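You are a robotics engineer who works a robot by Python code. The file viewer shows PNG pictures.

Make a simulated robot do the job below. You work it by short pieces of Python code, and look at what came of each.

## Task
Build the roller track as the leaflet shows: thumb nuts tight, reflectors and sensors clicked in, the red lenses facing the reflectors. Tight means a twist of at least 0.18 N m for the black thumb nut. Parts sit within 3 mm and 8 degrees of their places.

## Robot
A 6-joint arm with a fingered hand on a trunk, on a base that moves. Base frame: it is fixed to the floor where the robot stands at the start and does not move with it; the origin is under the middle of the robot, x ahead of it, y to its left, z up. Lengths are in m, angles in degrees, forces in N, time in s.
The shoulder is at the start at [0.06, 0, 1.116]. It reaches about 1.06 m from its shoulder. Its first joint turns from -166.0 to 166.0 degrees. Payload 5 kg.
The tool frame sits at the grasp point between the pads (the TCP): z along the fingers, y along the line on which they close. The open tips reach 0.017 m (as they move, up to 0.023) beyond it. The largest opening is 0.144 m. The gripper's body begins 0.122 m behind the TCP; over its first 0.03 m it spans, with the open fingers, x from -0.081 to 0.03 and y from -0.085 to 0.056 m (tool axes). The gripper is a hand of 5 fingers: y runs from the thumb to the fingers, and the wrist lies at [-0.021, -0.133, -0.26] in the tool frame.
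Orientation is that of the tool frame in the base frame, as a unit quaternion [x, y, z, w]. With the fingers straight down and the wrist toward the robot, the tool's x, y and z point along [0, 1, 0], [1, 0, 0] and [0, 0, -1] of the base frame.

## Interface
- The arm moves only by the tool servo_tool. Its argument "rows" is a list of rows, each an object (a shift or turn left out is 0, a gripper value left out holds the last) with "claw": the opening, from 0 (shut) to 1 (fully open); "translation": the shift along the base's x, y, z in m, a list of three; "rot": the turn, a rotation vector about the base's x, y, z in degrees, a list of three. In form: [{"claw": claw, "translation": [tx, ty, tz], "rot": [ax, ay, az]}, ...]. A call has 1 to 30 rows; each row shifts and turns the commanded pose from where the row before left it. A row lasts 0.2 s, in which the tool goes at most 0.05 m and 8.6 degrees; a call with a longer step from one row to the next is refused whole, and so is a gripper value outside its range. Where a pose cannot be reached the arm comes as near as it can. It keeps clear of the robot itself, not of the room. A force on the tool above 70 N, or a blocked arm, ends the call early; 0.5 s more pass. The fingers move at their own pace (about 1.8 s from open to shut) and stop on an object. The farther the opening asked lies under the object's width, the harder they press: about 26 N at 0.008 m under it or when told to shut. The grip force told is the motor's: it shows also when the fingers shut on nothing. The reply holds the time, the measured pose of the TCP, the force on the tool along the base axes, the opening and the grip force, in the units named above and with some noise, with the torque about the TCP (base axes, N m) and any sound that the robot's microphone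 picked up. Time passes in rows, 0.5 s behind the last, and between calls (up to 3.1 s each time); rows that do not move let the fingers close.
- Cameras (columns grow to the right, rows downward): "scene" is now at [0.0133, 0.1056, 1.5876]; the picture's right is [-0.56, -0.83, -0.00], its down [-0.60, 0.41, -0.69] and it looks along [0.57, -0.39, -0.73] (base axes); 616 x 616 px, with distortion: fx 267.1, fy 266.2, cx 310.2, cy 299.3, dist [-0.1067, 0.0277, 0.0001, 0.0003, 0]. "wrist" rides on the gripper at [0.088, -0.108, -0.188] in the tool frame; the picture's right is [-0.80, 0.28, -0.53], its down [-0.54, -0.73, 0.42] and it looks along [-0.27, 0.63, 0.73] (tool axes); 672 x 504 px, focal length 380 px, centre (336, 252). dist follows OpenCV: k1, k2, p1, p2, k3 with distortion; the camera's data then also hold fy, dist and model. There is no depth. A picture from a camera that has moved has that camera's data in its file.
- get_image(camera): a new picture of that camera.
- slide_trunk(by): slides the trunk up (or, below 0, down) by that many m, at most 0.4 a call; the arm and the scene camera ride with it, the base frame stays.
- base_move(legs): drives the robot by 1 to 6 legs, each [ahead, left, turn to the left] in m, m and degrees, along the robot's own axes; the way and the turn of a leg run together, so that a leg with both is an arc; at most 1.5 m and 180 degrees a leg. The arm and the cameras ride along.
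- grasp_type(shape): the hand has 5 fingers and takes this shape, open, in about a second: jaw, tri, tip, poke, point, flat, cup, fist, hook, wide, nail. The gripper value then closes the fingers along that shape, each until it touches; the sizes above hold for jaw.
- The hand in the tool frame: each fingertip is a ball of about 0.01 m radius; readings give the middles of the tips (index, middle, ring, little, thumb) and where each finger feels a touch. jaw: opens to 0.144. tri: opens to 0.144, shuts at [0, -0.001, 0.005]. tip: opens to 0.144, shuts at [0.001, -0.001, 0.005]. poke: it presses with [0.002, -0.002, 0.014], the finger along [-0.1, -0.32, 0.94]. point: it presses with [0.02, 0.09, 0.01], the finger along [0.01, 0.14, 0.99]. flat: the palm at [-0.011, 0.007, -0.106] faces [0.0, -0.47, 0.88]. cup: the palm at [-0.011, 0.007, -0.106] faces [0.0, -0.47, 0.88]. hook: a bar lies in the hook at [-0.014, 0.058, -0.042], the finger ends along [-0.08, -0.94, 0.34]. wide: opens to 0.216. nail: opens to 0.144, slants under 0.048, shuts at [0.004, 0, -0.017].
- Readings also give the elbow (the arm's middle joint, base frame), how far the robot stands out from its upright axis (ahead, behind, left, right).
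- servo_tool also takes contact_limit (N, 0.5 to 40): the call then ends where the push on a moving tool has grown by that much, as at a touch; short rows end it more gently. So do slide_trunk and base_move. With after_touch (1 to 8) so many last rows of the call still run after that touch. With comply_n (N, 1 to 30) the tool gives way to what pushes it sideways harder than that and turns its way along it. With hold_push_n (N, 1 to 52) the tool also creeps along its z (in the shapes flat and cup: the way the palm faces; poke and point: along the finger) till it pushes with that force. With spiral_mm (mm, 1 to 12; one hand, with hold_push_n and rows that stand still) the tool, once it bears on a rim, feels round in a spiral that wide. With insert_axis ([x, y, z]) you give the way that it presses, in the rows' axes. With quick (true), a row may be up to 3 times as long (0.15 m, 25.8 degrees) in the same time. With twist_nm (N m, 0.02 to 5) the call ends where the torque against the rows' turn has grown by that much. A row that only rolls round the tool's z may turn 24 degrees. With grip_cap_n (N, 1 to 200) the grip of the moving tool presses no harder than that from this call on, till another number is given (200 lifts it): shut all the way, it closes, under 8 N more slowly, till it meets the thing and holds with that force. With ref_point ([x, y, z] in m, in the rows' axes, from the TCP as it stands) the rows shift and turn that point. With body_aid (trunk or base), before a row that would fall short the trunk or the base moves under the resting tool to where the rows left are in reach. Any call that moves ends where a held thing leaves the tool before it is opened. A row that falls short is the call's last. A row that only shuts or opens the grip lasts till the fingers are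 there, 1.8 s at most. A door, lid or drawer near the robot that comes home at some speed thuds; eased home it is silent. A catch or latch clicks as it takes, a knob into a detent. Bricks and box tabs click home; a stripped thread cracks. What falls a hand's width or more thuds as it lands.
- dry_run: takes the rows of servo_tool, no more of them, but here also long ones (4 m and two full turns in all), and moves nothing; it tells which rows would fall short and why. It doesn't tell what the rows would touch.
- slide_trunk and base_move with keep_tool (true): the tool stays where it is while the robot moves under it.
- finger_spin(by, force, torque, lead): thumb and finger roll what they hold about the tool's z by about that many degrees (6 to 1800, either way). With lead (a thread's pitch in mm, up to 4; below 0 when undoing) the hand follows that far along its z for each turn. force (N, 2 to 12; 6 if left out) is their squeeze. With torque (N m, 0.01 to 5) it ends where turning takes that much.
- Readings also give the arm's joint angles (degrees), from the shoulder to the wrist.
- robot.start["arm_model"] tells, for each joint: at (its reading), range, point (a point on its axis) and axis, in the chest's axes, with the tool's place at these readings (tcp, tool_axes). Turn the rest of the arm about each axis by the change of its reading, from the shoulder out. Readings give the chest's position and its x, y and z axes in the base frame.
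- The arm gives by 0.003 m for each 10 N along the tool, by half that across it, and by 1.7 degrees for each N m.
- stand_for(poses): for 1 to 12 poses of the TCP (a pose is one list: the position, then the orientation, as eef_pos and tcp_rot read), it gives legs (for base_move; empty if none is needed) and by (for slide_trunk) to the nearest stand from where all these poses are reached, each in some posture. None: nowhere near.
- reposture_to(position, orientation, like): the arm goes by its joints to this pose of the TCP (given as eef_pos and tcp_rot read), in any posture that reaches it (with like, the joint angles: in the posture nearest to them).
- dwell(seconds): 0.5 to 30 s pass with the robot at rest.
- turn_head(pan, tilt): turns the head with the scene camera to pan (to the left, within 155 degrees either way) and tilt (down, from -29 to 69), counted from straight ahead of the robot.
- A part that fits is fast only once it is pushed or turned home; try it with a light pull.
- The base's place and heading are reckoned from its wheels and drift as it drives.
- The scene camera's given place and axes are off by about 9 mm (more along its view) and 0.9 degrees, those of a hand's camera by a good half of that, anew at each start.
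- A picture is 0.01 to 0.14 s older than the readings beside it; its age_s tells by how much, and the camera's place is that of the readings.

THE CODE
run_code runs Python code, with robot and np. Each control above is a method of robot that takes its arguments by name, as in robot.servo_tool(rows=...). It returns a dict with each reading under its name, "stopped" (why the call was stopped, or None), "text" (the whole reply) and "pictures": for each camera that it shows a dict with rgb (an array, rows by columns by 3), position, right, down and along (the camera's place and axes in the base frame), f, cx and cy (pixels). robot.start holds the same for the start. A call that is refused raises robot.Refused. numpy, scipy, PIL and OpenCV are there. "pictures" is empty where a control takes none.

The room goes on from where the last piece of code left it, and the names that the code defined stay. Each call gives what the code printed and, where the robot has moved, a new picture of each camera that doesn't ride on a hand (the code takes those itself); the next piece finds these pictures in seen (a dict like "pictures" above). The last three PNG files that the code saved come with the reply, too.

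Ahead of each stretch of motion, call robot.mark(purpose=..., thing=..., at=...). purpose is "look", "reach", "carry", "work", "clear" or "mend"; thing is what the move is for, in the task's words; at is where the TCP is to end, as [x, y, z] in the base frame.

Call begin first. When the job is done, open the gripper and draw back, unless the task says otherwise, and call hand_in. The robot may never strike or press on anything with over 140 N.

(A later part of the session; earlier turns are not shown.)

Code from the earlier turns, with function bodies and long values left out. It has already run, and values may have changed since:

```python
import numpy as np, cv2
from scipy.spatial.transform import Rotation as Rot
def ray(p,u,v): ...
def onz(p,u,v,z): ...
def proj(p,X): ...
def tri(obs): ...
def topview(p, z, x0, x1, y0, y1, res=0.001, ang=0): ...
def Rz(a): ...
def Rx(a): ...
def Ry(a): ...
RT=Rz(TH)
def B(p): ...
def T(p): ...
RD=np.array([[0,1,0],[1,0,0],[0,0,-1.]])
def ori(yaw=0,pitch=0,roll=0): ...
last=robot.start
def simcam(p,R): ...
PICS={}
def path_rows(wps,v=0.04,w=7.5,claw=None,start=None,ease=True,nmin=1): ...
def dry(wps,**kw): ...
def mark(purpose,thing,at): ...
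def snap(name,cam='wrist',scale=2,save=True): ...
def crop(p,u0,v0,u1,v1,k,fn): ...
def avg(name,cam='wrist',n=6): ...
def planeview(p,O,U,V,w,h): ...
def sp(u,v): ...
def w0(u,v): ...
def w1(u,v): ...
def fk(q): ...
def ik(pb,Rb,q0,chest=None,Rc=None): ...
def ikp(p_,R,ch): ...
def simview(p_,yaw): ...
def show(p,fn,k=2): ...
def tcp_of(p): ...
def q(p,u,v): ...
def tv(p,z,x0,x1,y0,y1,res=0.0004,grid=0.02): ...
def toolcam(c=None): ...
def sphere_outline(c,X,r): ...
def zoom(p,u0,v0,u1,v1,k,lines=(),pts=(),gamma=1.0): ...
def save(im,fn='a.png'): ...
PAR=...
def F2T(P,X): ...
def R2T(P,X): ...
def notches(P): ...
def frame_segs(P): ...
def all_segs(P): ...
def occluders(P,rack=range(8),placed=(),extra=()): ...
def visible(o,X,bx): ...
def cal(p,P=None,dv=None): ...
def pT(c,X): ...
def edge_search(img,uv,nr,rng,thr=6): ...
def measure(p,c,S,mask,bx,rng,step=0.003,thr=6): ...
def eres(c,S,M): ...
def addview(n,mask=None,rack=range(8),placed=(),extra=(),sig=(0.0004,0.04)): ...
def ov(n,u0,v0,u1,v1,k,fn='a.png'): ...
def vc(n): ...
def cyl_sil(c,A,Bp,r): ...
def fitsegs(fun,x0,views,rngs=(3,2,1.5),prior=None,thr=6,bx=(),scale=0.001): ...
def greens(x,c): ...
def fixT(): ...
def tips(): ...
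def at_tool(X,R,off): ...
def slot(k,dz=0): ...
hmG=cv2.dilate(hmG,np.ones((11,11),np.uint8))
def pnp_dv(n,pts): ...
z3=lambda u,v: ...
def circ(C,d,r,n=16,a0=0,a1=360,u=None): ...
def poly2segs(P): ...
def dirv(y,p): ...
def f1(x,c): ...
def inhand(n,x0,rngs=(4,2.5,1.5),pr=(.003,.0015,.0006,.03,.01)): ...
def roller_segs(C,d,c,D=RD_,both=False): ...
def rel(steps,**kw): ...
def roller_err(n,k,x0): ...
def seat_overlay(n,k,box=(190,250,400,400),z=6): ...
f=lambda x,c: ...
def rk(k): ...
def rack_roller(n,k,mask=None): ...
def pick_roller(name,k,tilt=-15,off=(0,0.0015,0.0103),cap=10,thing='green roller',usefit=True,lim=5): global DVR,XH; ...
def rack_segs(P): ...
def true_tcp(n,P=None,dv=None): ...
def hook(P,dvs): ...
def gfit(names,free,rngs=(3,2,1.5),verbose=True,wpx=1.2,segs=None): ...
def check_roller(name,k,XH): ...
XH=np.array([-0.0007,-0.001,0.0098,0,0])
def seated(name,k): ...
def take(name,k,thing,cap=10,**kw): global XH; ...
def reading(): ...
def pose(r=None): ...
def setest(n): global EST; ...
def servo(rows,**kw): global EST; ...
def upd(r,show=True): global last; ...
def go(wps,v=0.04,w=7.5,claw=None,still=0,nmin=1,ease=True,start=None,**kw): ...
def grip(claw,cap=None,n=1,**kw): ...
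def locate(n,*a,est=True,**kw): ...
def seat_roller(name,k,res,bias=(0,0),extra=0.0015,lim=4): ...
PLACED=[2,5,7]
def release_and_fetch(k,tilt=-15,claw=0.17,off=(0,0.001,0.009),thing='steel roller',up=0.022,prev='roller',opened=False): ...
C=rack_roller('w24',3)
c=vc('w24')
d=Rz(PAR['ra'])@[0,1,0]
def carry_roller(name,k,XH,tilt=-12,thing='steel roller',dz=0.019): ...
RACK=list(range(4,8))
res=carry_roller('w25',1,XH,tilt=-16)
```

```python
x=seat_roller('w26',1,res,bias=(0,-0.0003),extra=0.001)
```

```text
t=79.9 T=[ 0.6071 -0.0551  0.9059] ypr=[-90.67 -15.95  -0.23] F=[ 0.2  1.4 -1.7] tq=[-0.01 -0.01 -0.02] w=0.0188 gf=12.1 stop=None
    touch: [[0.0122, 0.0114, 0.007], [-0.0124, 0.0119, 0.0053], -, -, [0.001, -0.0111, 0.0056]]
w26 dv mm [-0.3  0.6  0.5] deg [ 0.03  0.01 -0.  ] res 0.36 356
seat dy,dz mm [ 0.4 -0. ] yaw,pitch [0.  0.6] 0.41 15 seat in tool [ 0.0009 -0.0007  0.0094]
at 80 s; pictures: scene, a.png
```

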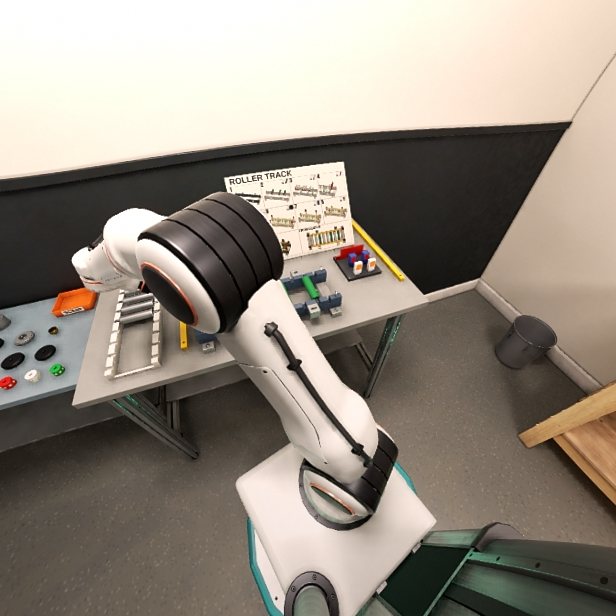

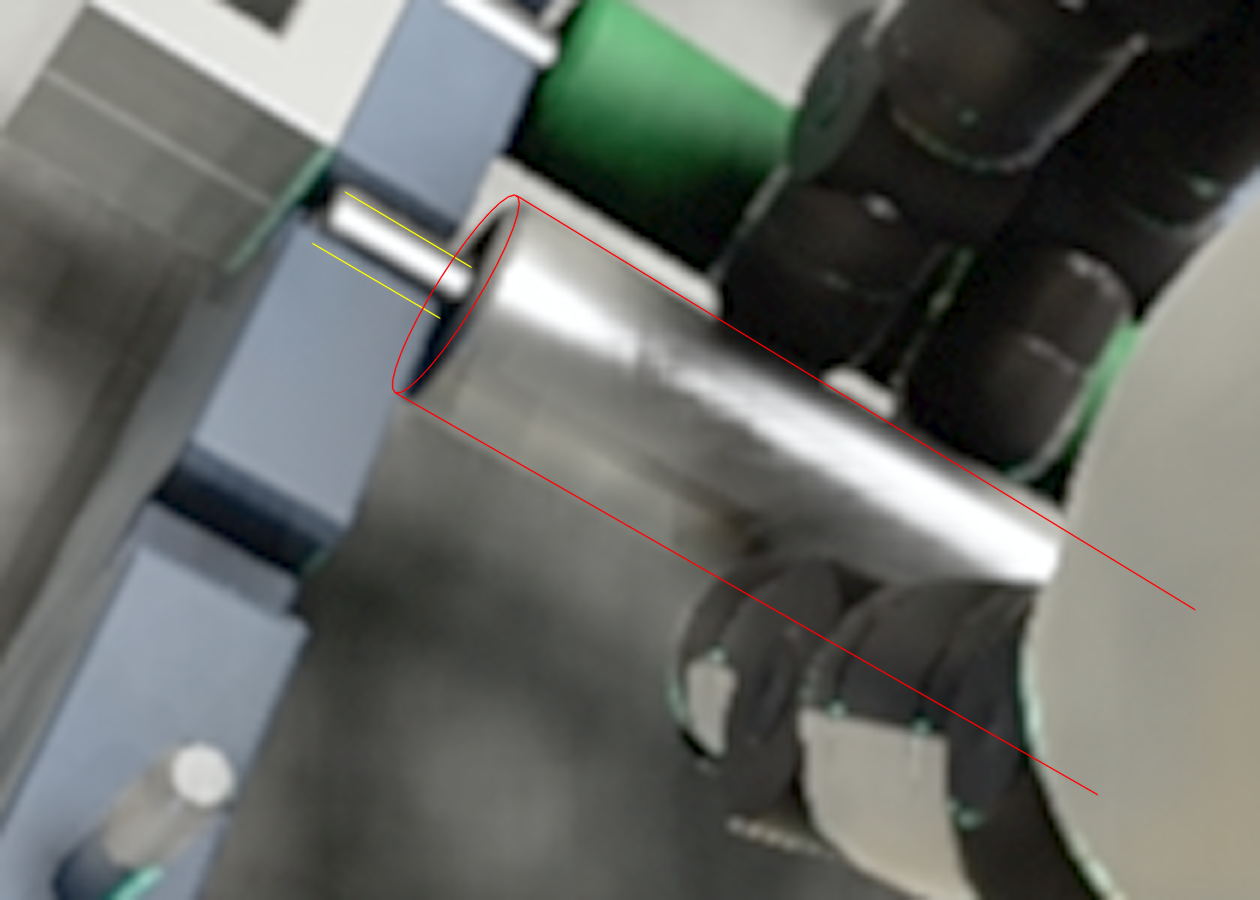

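```python
PLACED=[1,2,5,7]
release_and_fetch(4,claw=0.168,prev='steel roller')
avg('w27',n=4)
ok=take('w27',4,'steel roller',cap=12,off=(0,0.001,0.0085))
if ok and last['grip_width']>0.016:
    RACK=list(range(5,8));res=carry_roller('w28',0,XH,tilt=-16)
```

```text
t=80.8 T=[ 0.6076 -0.055   0.9061] ypr=[-90.65 -15.91  -0.18] F=[-0.5 -0.2 -0.6] tq=[0.   0.03 0.05] w=0.0236 gf=0.0 stop=None
    mean force: [-0.06, 0.09, -0.2]
t=84.3 T=[0.7032 0.201  0.8941] ypr=[ -1.13 -14.8    0.22] F=[-0.2  0.  -0.6] tq=[-0.    0.01 -0.01] w=0.0236 gf=0.0 stop=None
[[ 0.0122  0.0216  0.0065]
 [-0.0124  0.0222  0.0053]
 [ 0.0001 -0.0225  0.0046]]
w27 dv mm [ 0.3 -0.5 -0.6] deg [0.01 0.01 0.1 ] res 0.21 204
roller x in notch mm [1.5] 0.36 23
shift mm [ -0.5   1.9 -22.3] rot [-0.23 -0.21  0.27]
t=85.8 T=[0.7027 0.2027 0.8717] ypr=[ -0.55 -15.25  -0.05] F=[-1.2 -0.1  1.8] tq=[ 0.01 -0.06  0.  ] w=0.0236 gf=0.1 stop=None
    touch: [-, [-0.0112, 0.0291, 0.0091], -, -, -]
w27g dv mm [ 1.  -0.6  0.3] deg [ 0.04 -0.02  0.07] res 0.26 210
axis in tool [0.0005 0.0002 0.009 ]
t=87.0 T=[0.7023 0.2015 0.8708] ypr=[ -0.51 -15.22  -0.13] F=[0.5 1.  0.3] tq=[-0.03 -0.02 -0.03] w=0.021 gf=12.1 stop=None
    mean force: [0.05, 0.26, 1.51] | touch: [[0.0126, 0.0122, 0.0064], [-0.0131, 0.0117, 0.0053], -, -, [0.0003, -0.0112, 0.0049]]
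[[ 0.0125  0.0196  0.0049]
 [-0.0135  0.0203  0.0053]
 [-0.0003 -0.0199  0.0033]]
w27h dv mm [1.4 0.3 0.5] deg [ 0.07 -0.03  0.08] res 0.3 211
roller x in notch mm [0.6] 0.12 12
XH [ 0.0002 -0.0007  0.0081  0.      0.    ]
t=91.3 T=[ 0.6084 -0.0151  0.9255] ypr=[-90.72 -16.08  -0.08] F=[ 0.2  0.4 -1.4] tq=[-0.04  0.02  0.  ] w=0.0209 gf=11.9 stop=None
    touch: [[0.012, 0.0112, 0.006], [-0.0131, 0.0124, 0.0061], -, -, [-0.0001, -0.0103, 0.0053]]
w28 dv mm [-0.5  0.7 -0.7] deg [ 0.02  0.02 -0.02] res 0.34 369
in hand [ 0.0002 -0.0008  0.0081] [ 0.08 -0.07] 0.2 15 | roller-seat mm [ 0.   0.6 19.7] yaw -0.13 pitch 0.02
at 91 s; pictures: scene, g.png, a.png
```

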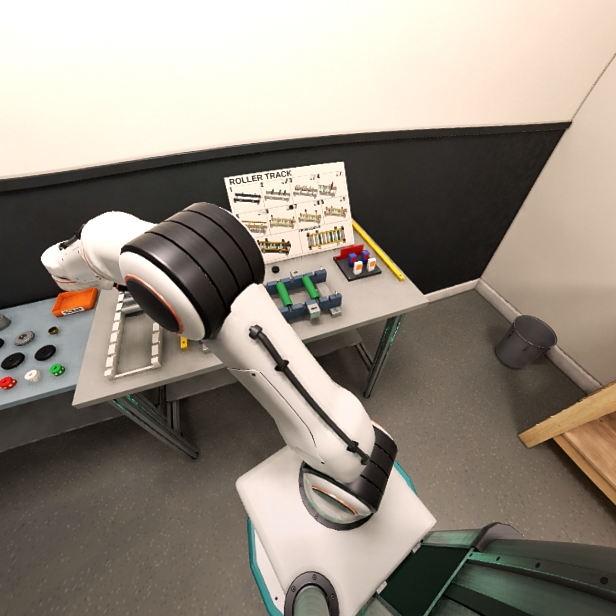

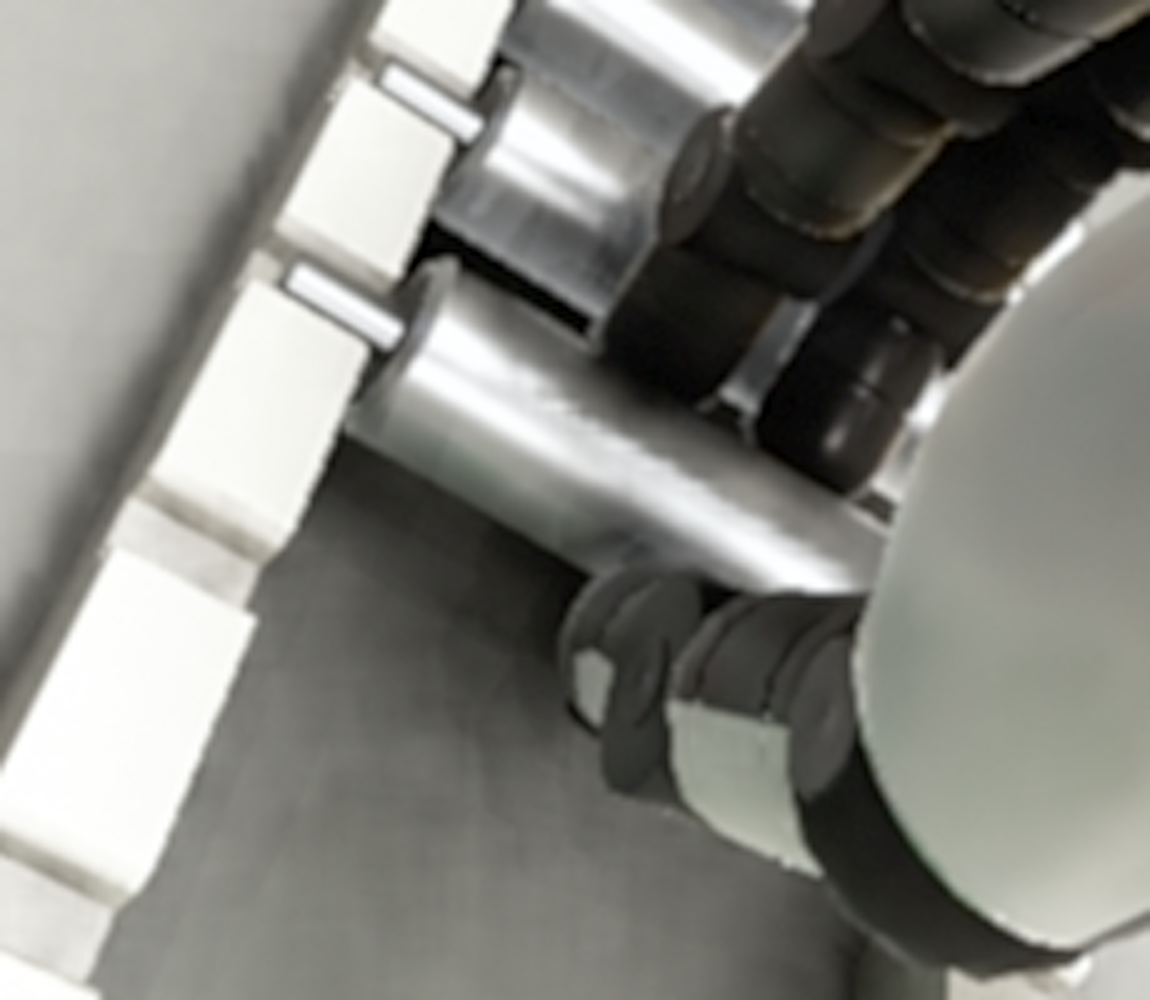

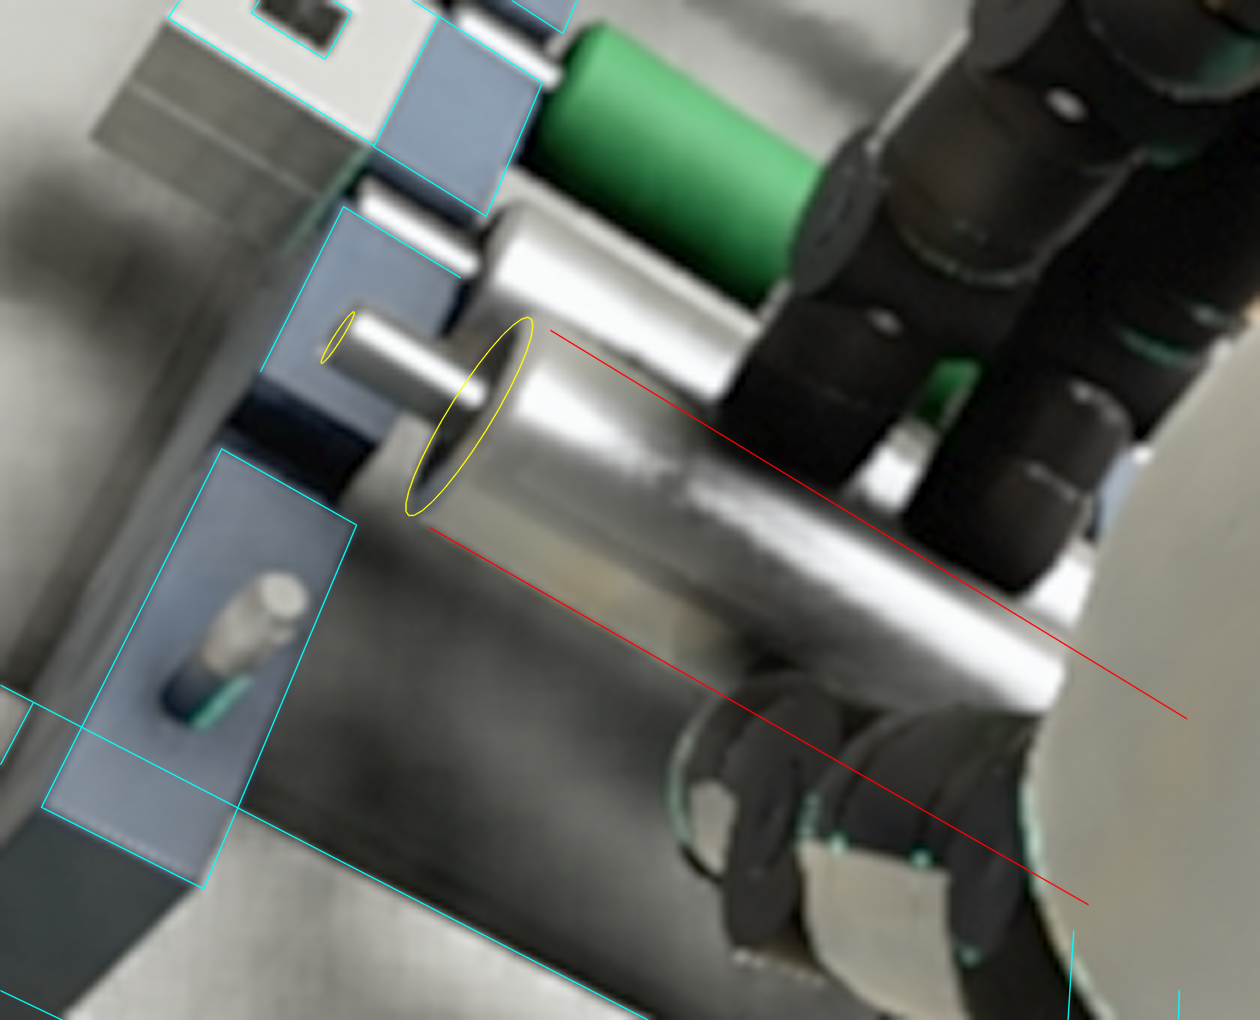

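```python
x=seat_roller('w29',0,res,bias=(0.0008,0),extra=0.0015)
```

```text
t=93.3 T=[ 0.6092 -0.0142  0.9031] ypr=[-90.78 -16.16   0.  ] F=[-0.  -0.3 -0.9] tq=[-0.    0.01 -0.02] w=0.021 gf=12.1 stop=None
    touch: [[0.0123, 0.0114, 0.006], [-0.0132, 0.0115, 0.0054], -, -, [-0.0004, -0.0116, 0.0056]]
w29 dv mm [-0.8 -0.3  0.2] deg [0.02 0.05 0.02] res 0.3 366
seat dy,dz mm [ 0.4 -2.1] yaw,pitch [ 0.1 -0.2] 0.31 15 seat in tool [-0.0003 -0.      0.0066]
at 93 s; pictures: scene, a.png
```

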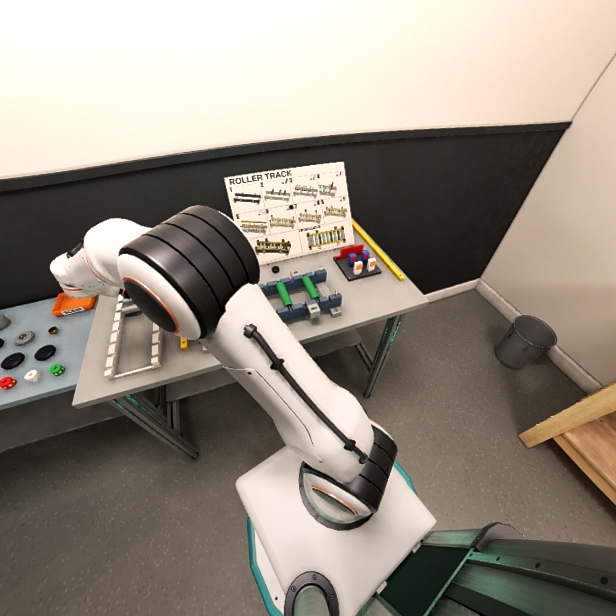

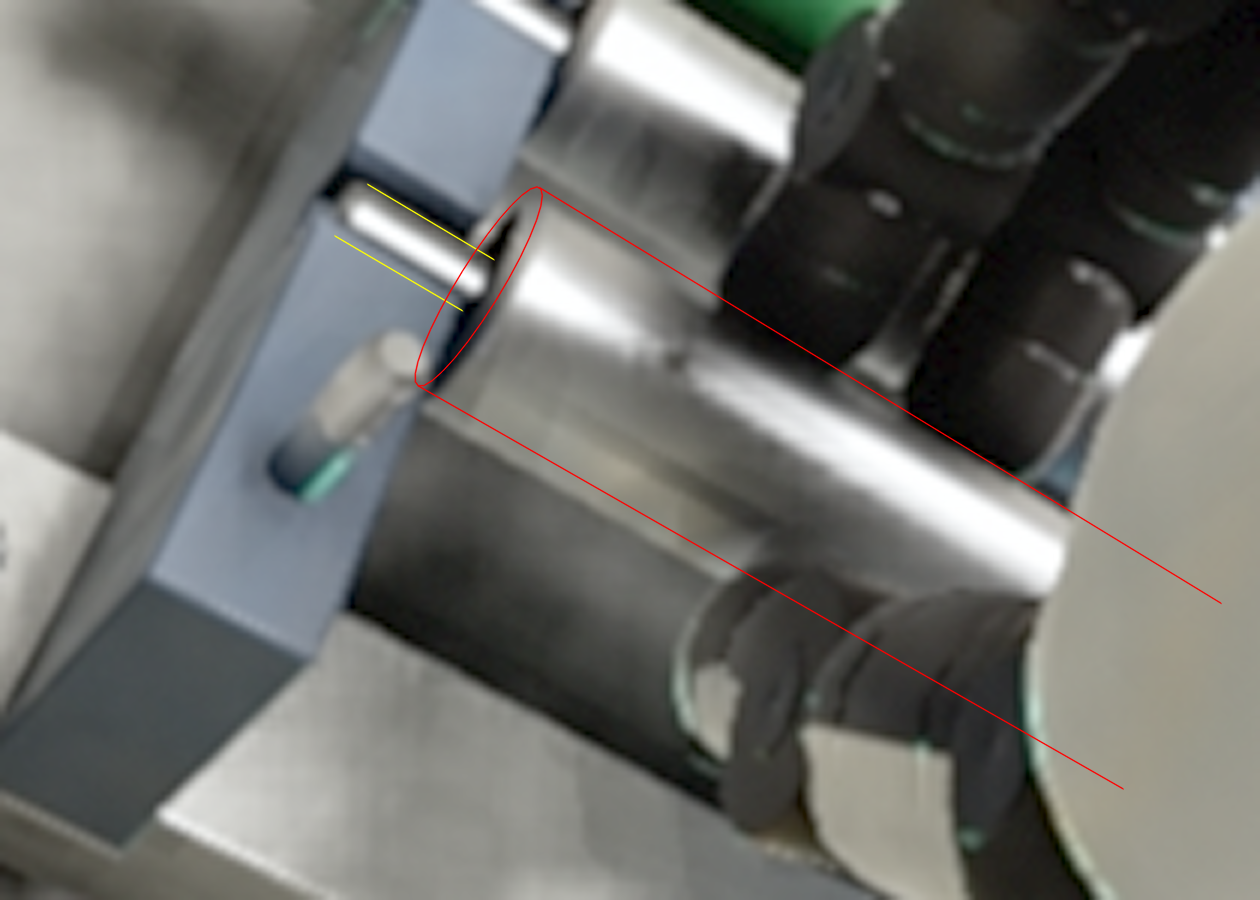

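```python
PLACED=[0,1,2,5,7]
release_and_fetch(5,claw=0.168,prev='steel roller')
avg('w30',n=4)
ok=take('w30',5,'steel roller',cap=12,off=(0,0.001,0.0085))
if ok and last['grip_width']>0.016:
    RACK=list(range(6,8));res=carry_roller('w31',4,XH,tilt=-16)
```

```text
t=93.9 T=[ 0.6097 -0.014   0.9034] ypr=[-90.8  -16.16   0.02] F=[0.5 0.2 0.6] tq=[-0.01 -0.03 -0.01] w=0.0233 gf=0.0 stop=None
    mean force: [-0.3, 0.08, -0.8] | touch: [[0.0114, 0.012, 0.0072], [-0.0125, 0.0218, 0.0088], -, -, [0.0001, -0.0125, 0.0067]]
t=97.4 T=[0.7438 0.2001 0.8932] ypr=[ -0.77 -14.61   0.12] F=[ 0.   0.6 -0.2] tq=[-0.03  0.04  0.  ] w=0.026 gf=0.0 stop=None
[[ 0.0129  0.0224  0.0051]
 [-0.0134  0.0223  0.0039]
 [-0.0003 -0.0227  0.0037]]
w30 dv mm [ 0.1 -0.5  0.4] deg [-0.02  0.02  0.12] res 0.23 164
roller x in notch mm [1.4] 0.47 21
shift mm [ -1.2   2.4 -22.3] rot [-0.1  -0.41 -0.08]
t=99.0 T=[0.7433 0.2022 0.8721] ypr=[ -0.58 -15.25   0.18] F=[-0.2 -0.3  1.7] tq=[-0.03 -0.05  0.04] w=0.0258 gf=0.1 stop=None
    touch: [-, [-0.0121, 0.0288, 0.0084], -, -, -]
w30g dv mm [-0.  -0.6 -0.1] deg [0.04 0.01 0.02] res 0.26 169
axis in tool [0.0005 0.0004 0.0093]
t=100.5 T=[0.7434 0.202  0.8716] ypr=[ -0.66 -15.2    0.18] F=[ 1.5 -1.8 -0.1] tq=[-0.   -0.02  0.  ] w=0.0218 gf=12.5 stop=None
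    mean force: [-0.04, -0.42, 1.46] | touch: [[0.0115, 0.0136, 0.0068], [-0.0121, 0.0128, 0.0065], -, -, [0.0004, -0.0111, 0.0053]]
[[ 0.0118  0.0204  0.0049]
 [-0.0125  0.0197  0.0048]
 [ 0.0003 -0.0185  0.0029]]
w30h dv mm [-0.  -0.6  0. ] deg [0.02 0.01 0.03] res 0.3 172
roller x in notch mm [0.5] 0.06 9
XH [ 0.0003 -0.0004  0.0085  0.      0.    ]
t=104.5 T=[ 0.607  -0.1751  0.9243] ypr=[-90.88 -15.89  -0.03] F=[-0.2  0.3 -1.8] tq=[-0.02  0.05  0.02] w=0.0208 gf=12.5 stop=None
    touch: [[0.0129, 0.0128, 0.0051], [-0.0132, 0.0119, 0.0069], -, -, [-0.0005, -0.0111, 0.0049]]
w31 dv mm [-1.1  1.   0.5] deg [0.06 0.05 0.05] res 0.32 251
in hand [ 0.0003 -0.0008  0.0087] [-0.01 -0.  ] 0.19 13 | roller-seat mm [ 0.   0.8 19.1] yaw -0.15 pitch 0.08
at 105 s; pictures: scene, g.png, a.png
```

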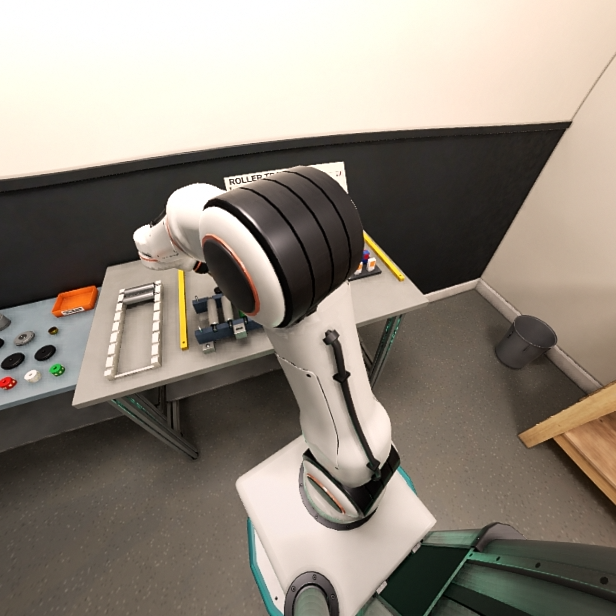

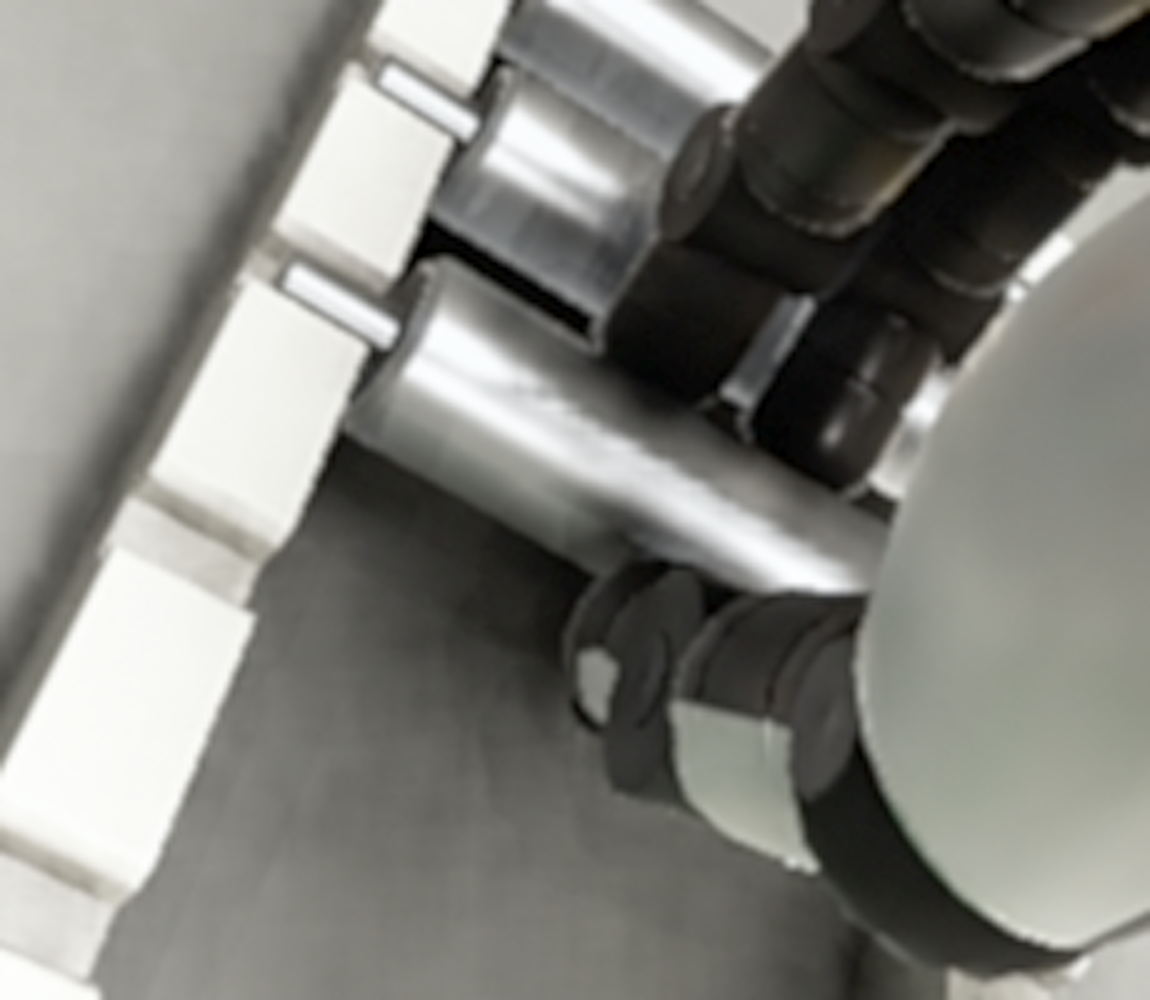

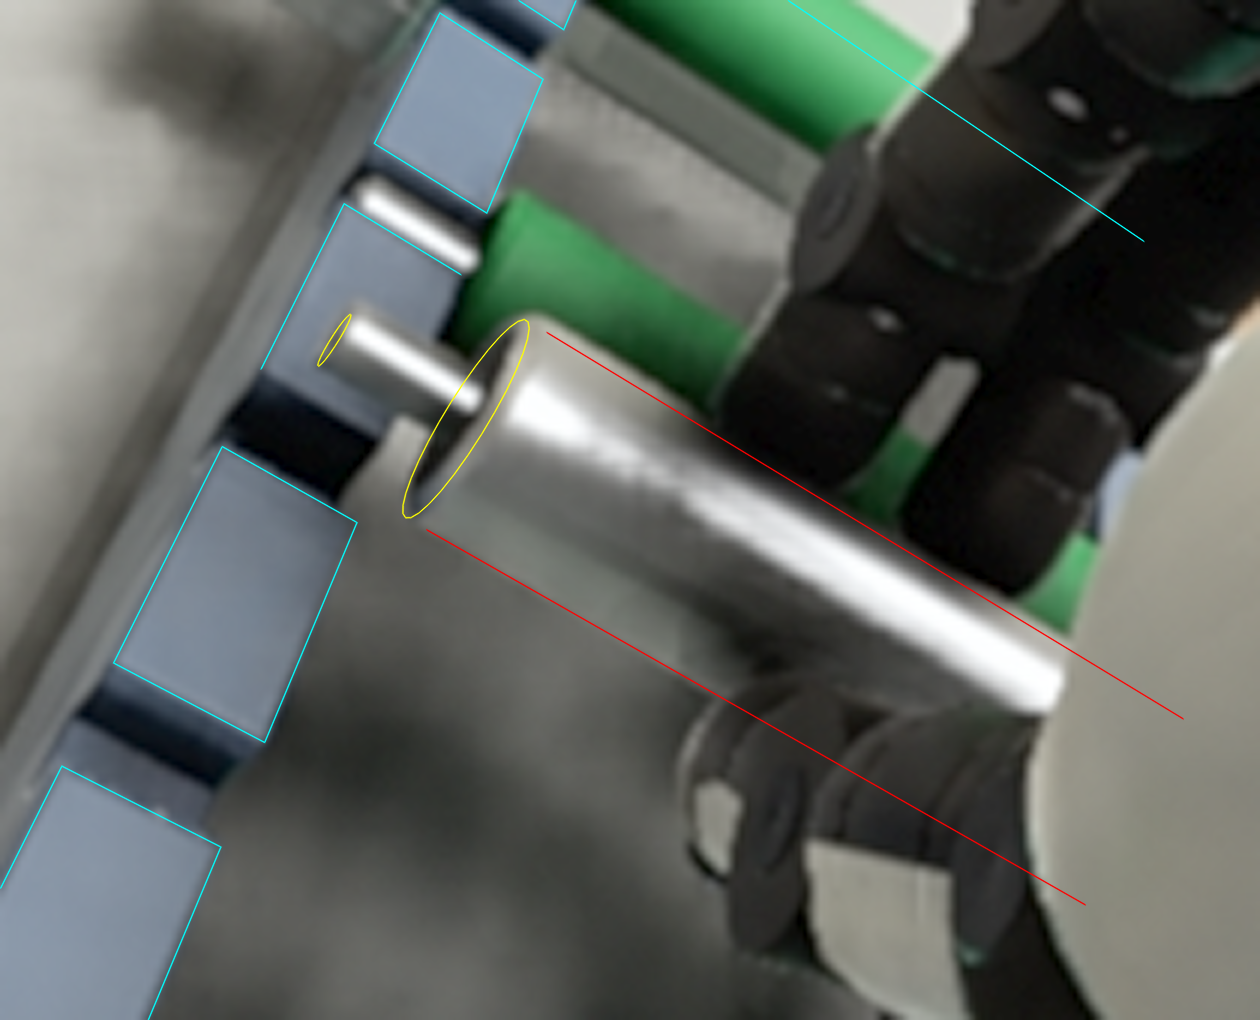

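```python
x=seat_roller('w32',4,res,bias=(0.0005,0.0002),extra=0.002)
```

```text
t=106.5 T=[ 0.6076 -0.1746  0.9046] ypr=[-90.82 -16.    -0.23] F=[-0.4  0.3 -1. ] tq=[-0.03 -0.04 -0.01] w=0.0208 gf=12.1 stop=None
    touch: [[0.0125, 0.0123, 0.0059], [-0.0135, 0.0115, 0.0069], -, -, [-0.002, -0.0111, 0.0046]]
w32 dv mm [-1.8  0.4  0.5] deg [0.02 0.03 0.02] res 0.3 262
seat dy,dz mm [ 0.3 -1.1] yaw,pitch [ 0. -0.] 0.22 16 seat in tool [ 0.0004 -0.0003  0.0083]
at 107 s; pictures: scene, a.png
```

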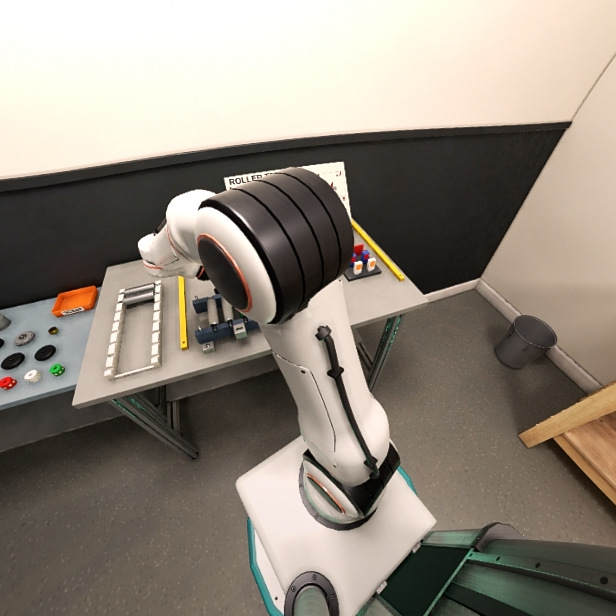

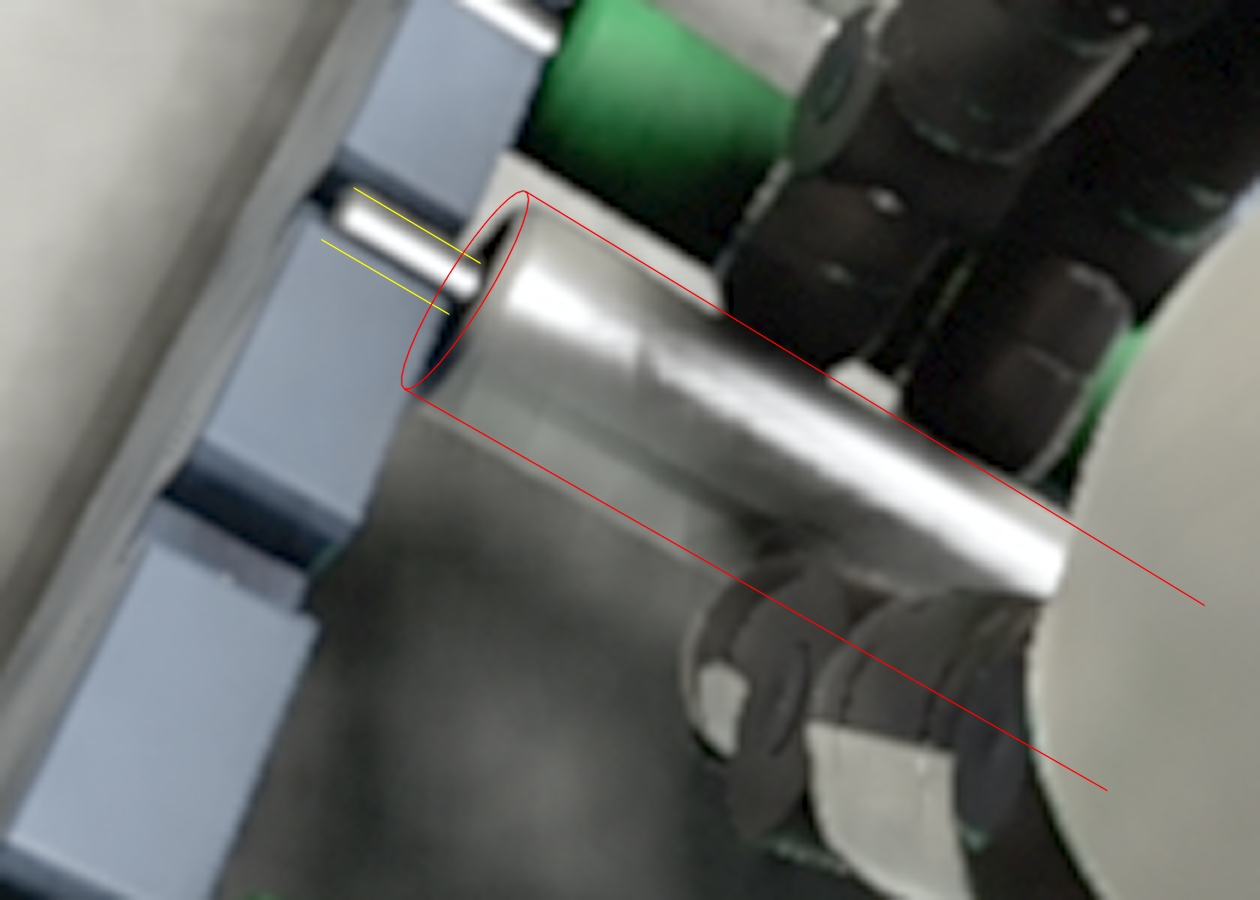

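```python
PLACED=[0,1,2,4,5,7]
release_and_fetch(6,claw=0.168,prev='steel roller',tilt=-12)
avg('w33',n=4)
ok=take('w33',6,'steel roller',cap=11,off=(0,0.001,0.0100),tilt=-12)
```

```text
t=107.2 T=[ 0.6063 -0.1749  0.9058] ypr=[-90.81 -16.07  -0.08] F=[-0.6  0.   0.6] tq=[ 0.01  0.01 -0.01] w=0.0238 gf=0.1 stop=None
    mean force: [-0.01, -0.3, -0.6] | touch: [-, -, -, -, [-0.001, -0.0111, 0.0069]]
t=110.8 T=[0.7843 0.1985 0.8923] ypr=[ -0.57 -12.07   0.16] F=[ 0.5 -0.6  0. ] tq=[ 0.    0.03 -0.01] w=0.0232 gf=0.1 stop=None
[[ 0.0122  0.0219  0.0041]
 [-0.0133  0.0223  0.0059]
 [ 0.0001 -0.0232  0.0044]]
w33 dv mm [ 1.1  1.1 -0.2] deg [ 0.03 -0.01  0.04] res 0.28 138
roller x in notch mm [1.6] 0.44 23
shift mm [ -2.3   2.1 -19.3] rot [-0.18  0.08 -0.2 ]
t=112.4 T=[0.7818 0.2015 0.8737] ypr=[ -0.68 -12.09   0.25] F=[ 0.8 -0.5  1.7] tq=[-0.03 -0.05 -0.01] w=0.0231 gf=0.1 stop=None
    touch: [-, [-0.012, 0.0257, 0.0091], -, -, -]
w33g dv mm [ 1.  -0.1  0.2] deg [ 0.06 -0.03  0.01] res 0.29 140
axis in tool [0.0002 0.0011 0.0112]
t=113.5 T=[0.7817 0.2017 0.8732] ypr=[ -0.69 -12.03   0.27] F=[-0.5 -0.6  2.3] tq=[-0.01 -0.02 -0.03] w=0.019 gf=10.9 stop=None
    mean force: [-0.08, -0.03, 1.36] | touch: [[0.0133, 0.0133, 0.0071], [-0.0122, 0.0129, 0.0066], -, -, [0.0007, -0.0095, 0.0072]]
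[[ 0.0129  0.0201  0.0059]
 [-0.0139  0.0207  0.0048]
 [-0.0001 -0.0181  0.0037]]
w33h dv mm [1.  0.  0.1] deg [ 0.02 -0.02  0.01] res 0.29 141
roller x in notch mm [0.6] 0.23 15
XH [-0.0004  0.0004  0.0104  0.      0.    ]
at 114 s; pictures: scene, g.png
```

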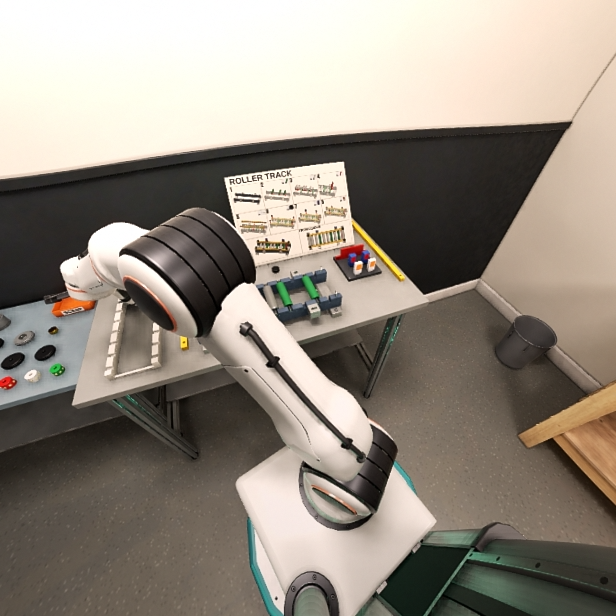

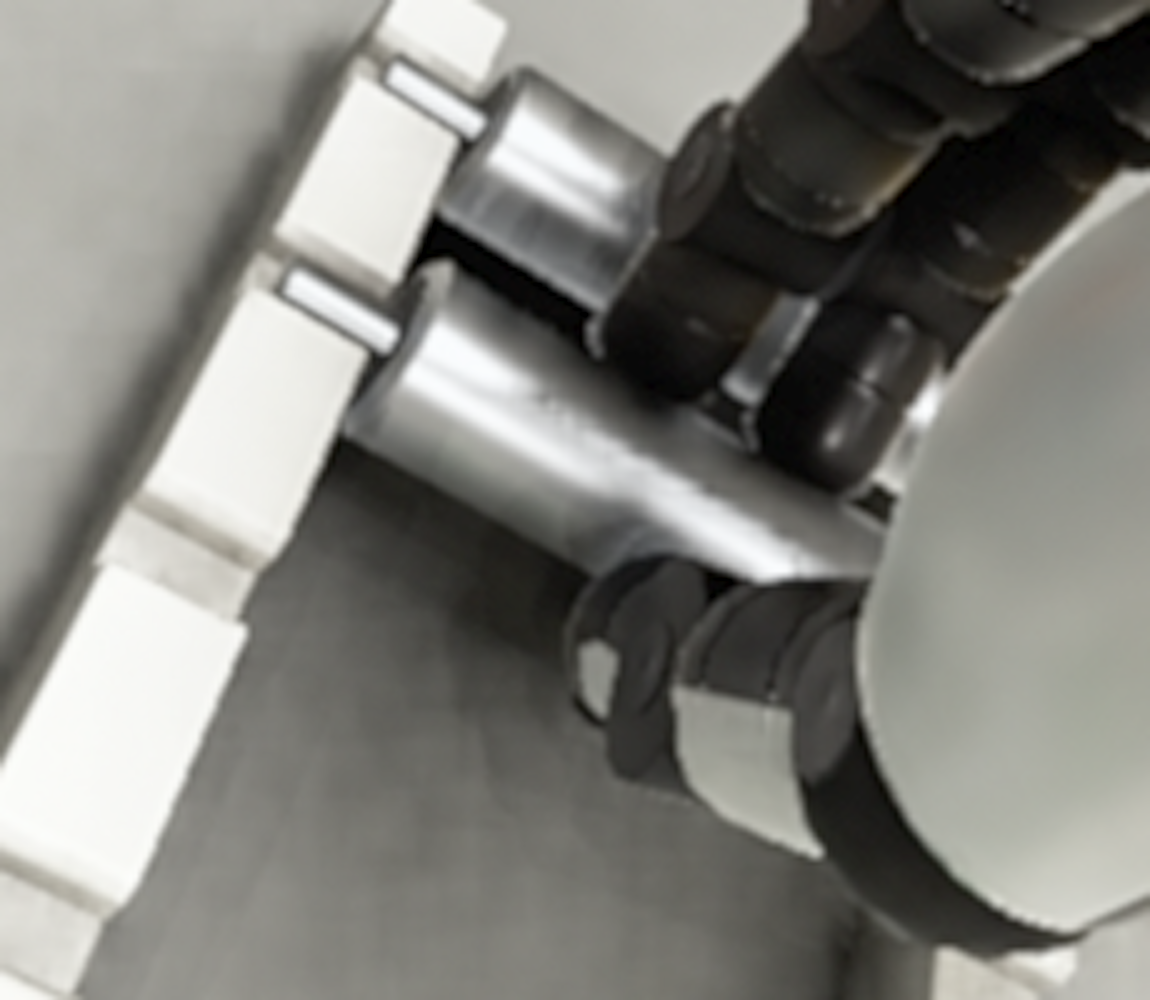

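```python
RACK=[7];res=carry_roller('w34',3,XH,tilt=-2)
```

```text
t=114.7 T=[0.7828 0.2021 0.8892] ypr=[ -0.77 -12.04   0.32] F=[-0.5 -0.   0. ] tq=[-0.03  0.03  0.  ] w=0.0111 gf=11.1 stop=stopped in row 4: the held thing left the tool; the commanded pose is now the measured one
w34 dv mm [ 0.1 -0.3 -0.2] deg [-0.01 -0.   -0.  ] res 0.28 121
in hand [-0.0004  0.0003  0.0104] [-0.03 -0.01] 0.18 13 | roller-seat mm [174.5 339.7 -18.3] yaw 89.99 pitch -0.3
at 115 s; pictures: scene, a.png
```

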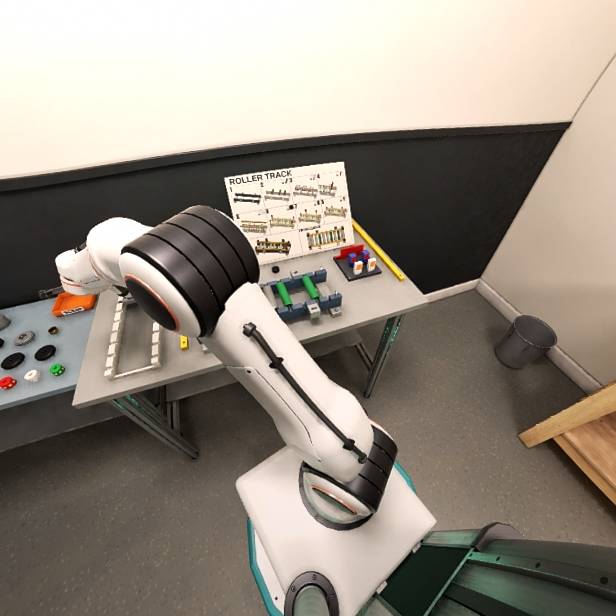

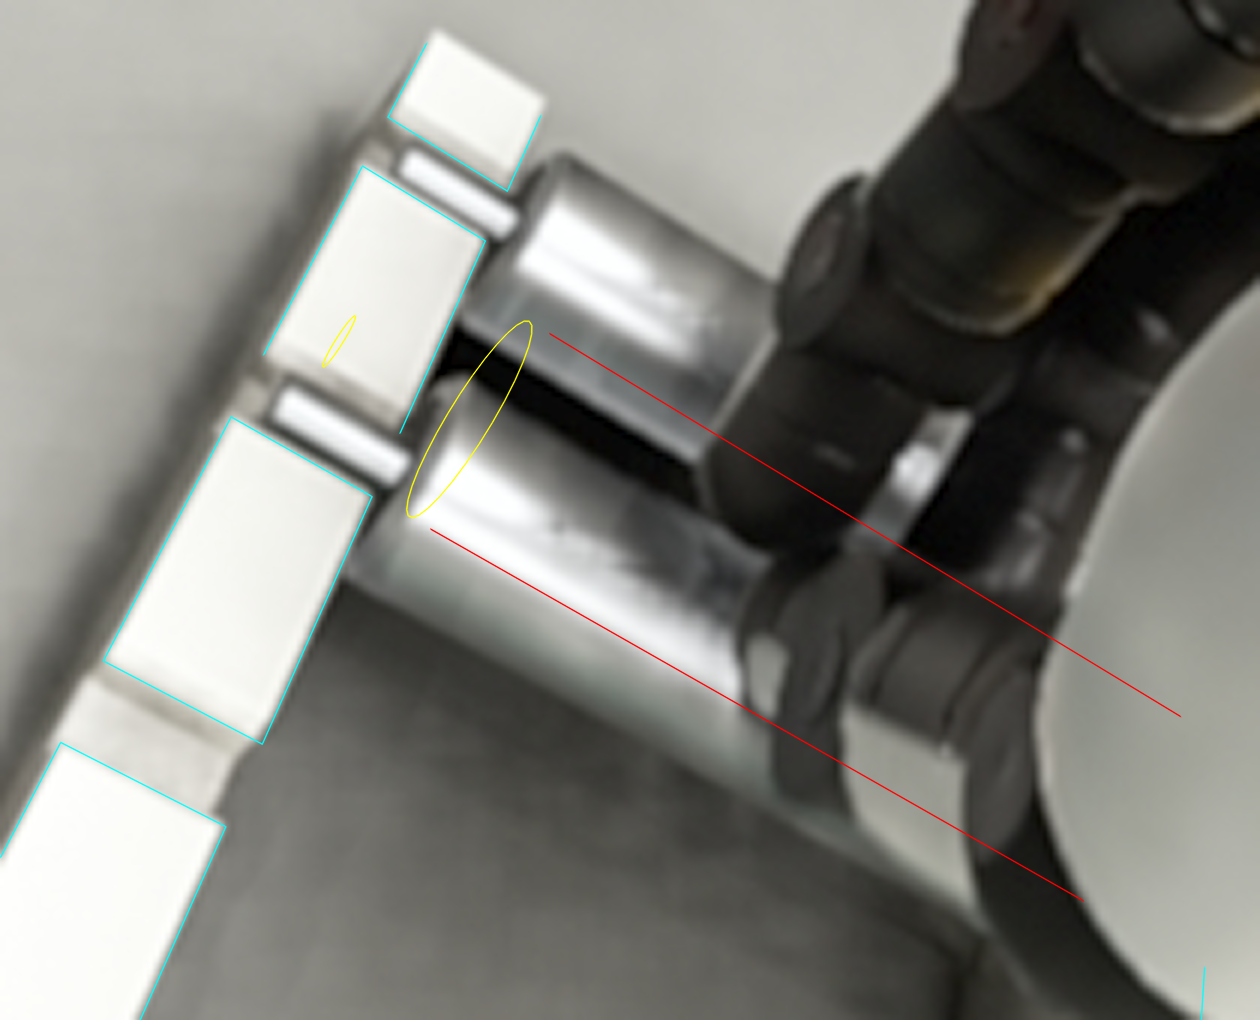

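```python
RACK=[6,7];mark('mend','steel roller',at_tool(rk(6),ori(PAR['ra'],-15),(0,.001,.008)))
setest('w34')
grip(0.168);print(tips())
avg('w35',n=4)
_m=mark
mark=lambda *a,**k:None
ok=take('w35',6,'steel roller',cap=12,off=(0,0.001,0.0078),tilt=-16)
mark=_m
```

```text
t=116.1 T=[0.7828 0.2015 0.8887] ypr=[ -0.77 -12.04   0.29] F=[0.3 0.5 0.7] tq=[-0.01 -0.04 -0.02] w=0.0253 gf=0.0 stop=None
    mean force: [-0.27, -0.3, 0.36]
[[ 0.0126  0.0226  0.0054]
 [-0.012   0.022   0.0046]
 [ 0.0003 -0.0237  0.0039]]
w35 dv mm [-0.  -0.2 -0.6] deg [0.02 0.02 0.04] res 0.28 136
roller x in notch mm [1.6] 0.35 21
shift mm [  0.4   0.3 -17.6] rot [-0.34 -3.97 -0.04]
t=117.4 T=[0.783  0.2017 0.8714] ypr=[ -0.78 -15.91  -0.02] F=[ 1.4 -0.5  2. ] tq=[-0.03 -0.02 -0.04] w=0.0249 gf=0.2 stop=None
    touch: [[0.0123, 0.0127, 0.0068], [-0.0125, 0.0222, 0.0081], -, -, -]
w35g dv mm [-0.6 -0.2  0.2] deg [0.04 0.01 0.08] res 0.25 140
axis in tool [-0.0001  0.0014  0.009 ]
t=118.5 T=[0.7829 0.2018 0.871 ] ypr=[ -0.75 -15.86  -0.05] F=[-0.5 -0.5  0.5] tq=[-0.01  0.02  0.  ] w=0.0198 gf=12.2 stop=None
    mean force: [0.48, -0.08, 1.04] | touch: [[0.0126, 0.0127, 0.0067], [-0.0134, 0.0132, 0.0059], -, -, [0.0, -0.0099, 0.0062]]
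[[ 0.0126  0.0211  0.0065]
 [-0.013   0.0214  0.0046]
 [ 0.0006 -0.0175  0.0044]]
w35h dv mm [-0.5 -0.1  0.1] deg [0.03 0.02 0.08] res 0.25 141
roller x in notch mm [0.7] 0.21 15
XH [-0.0005  0.0007  0.0083  0.      0.    ]
at 119 s; pictures: scene, g.png
```

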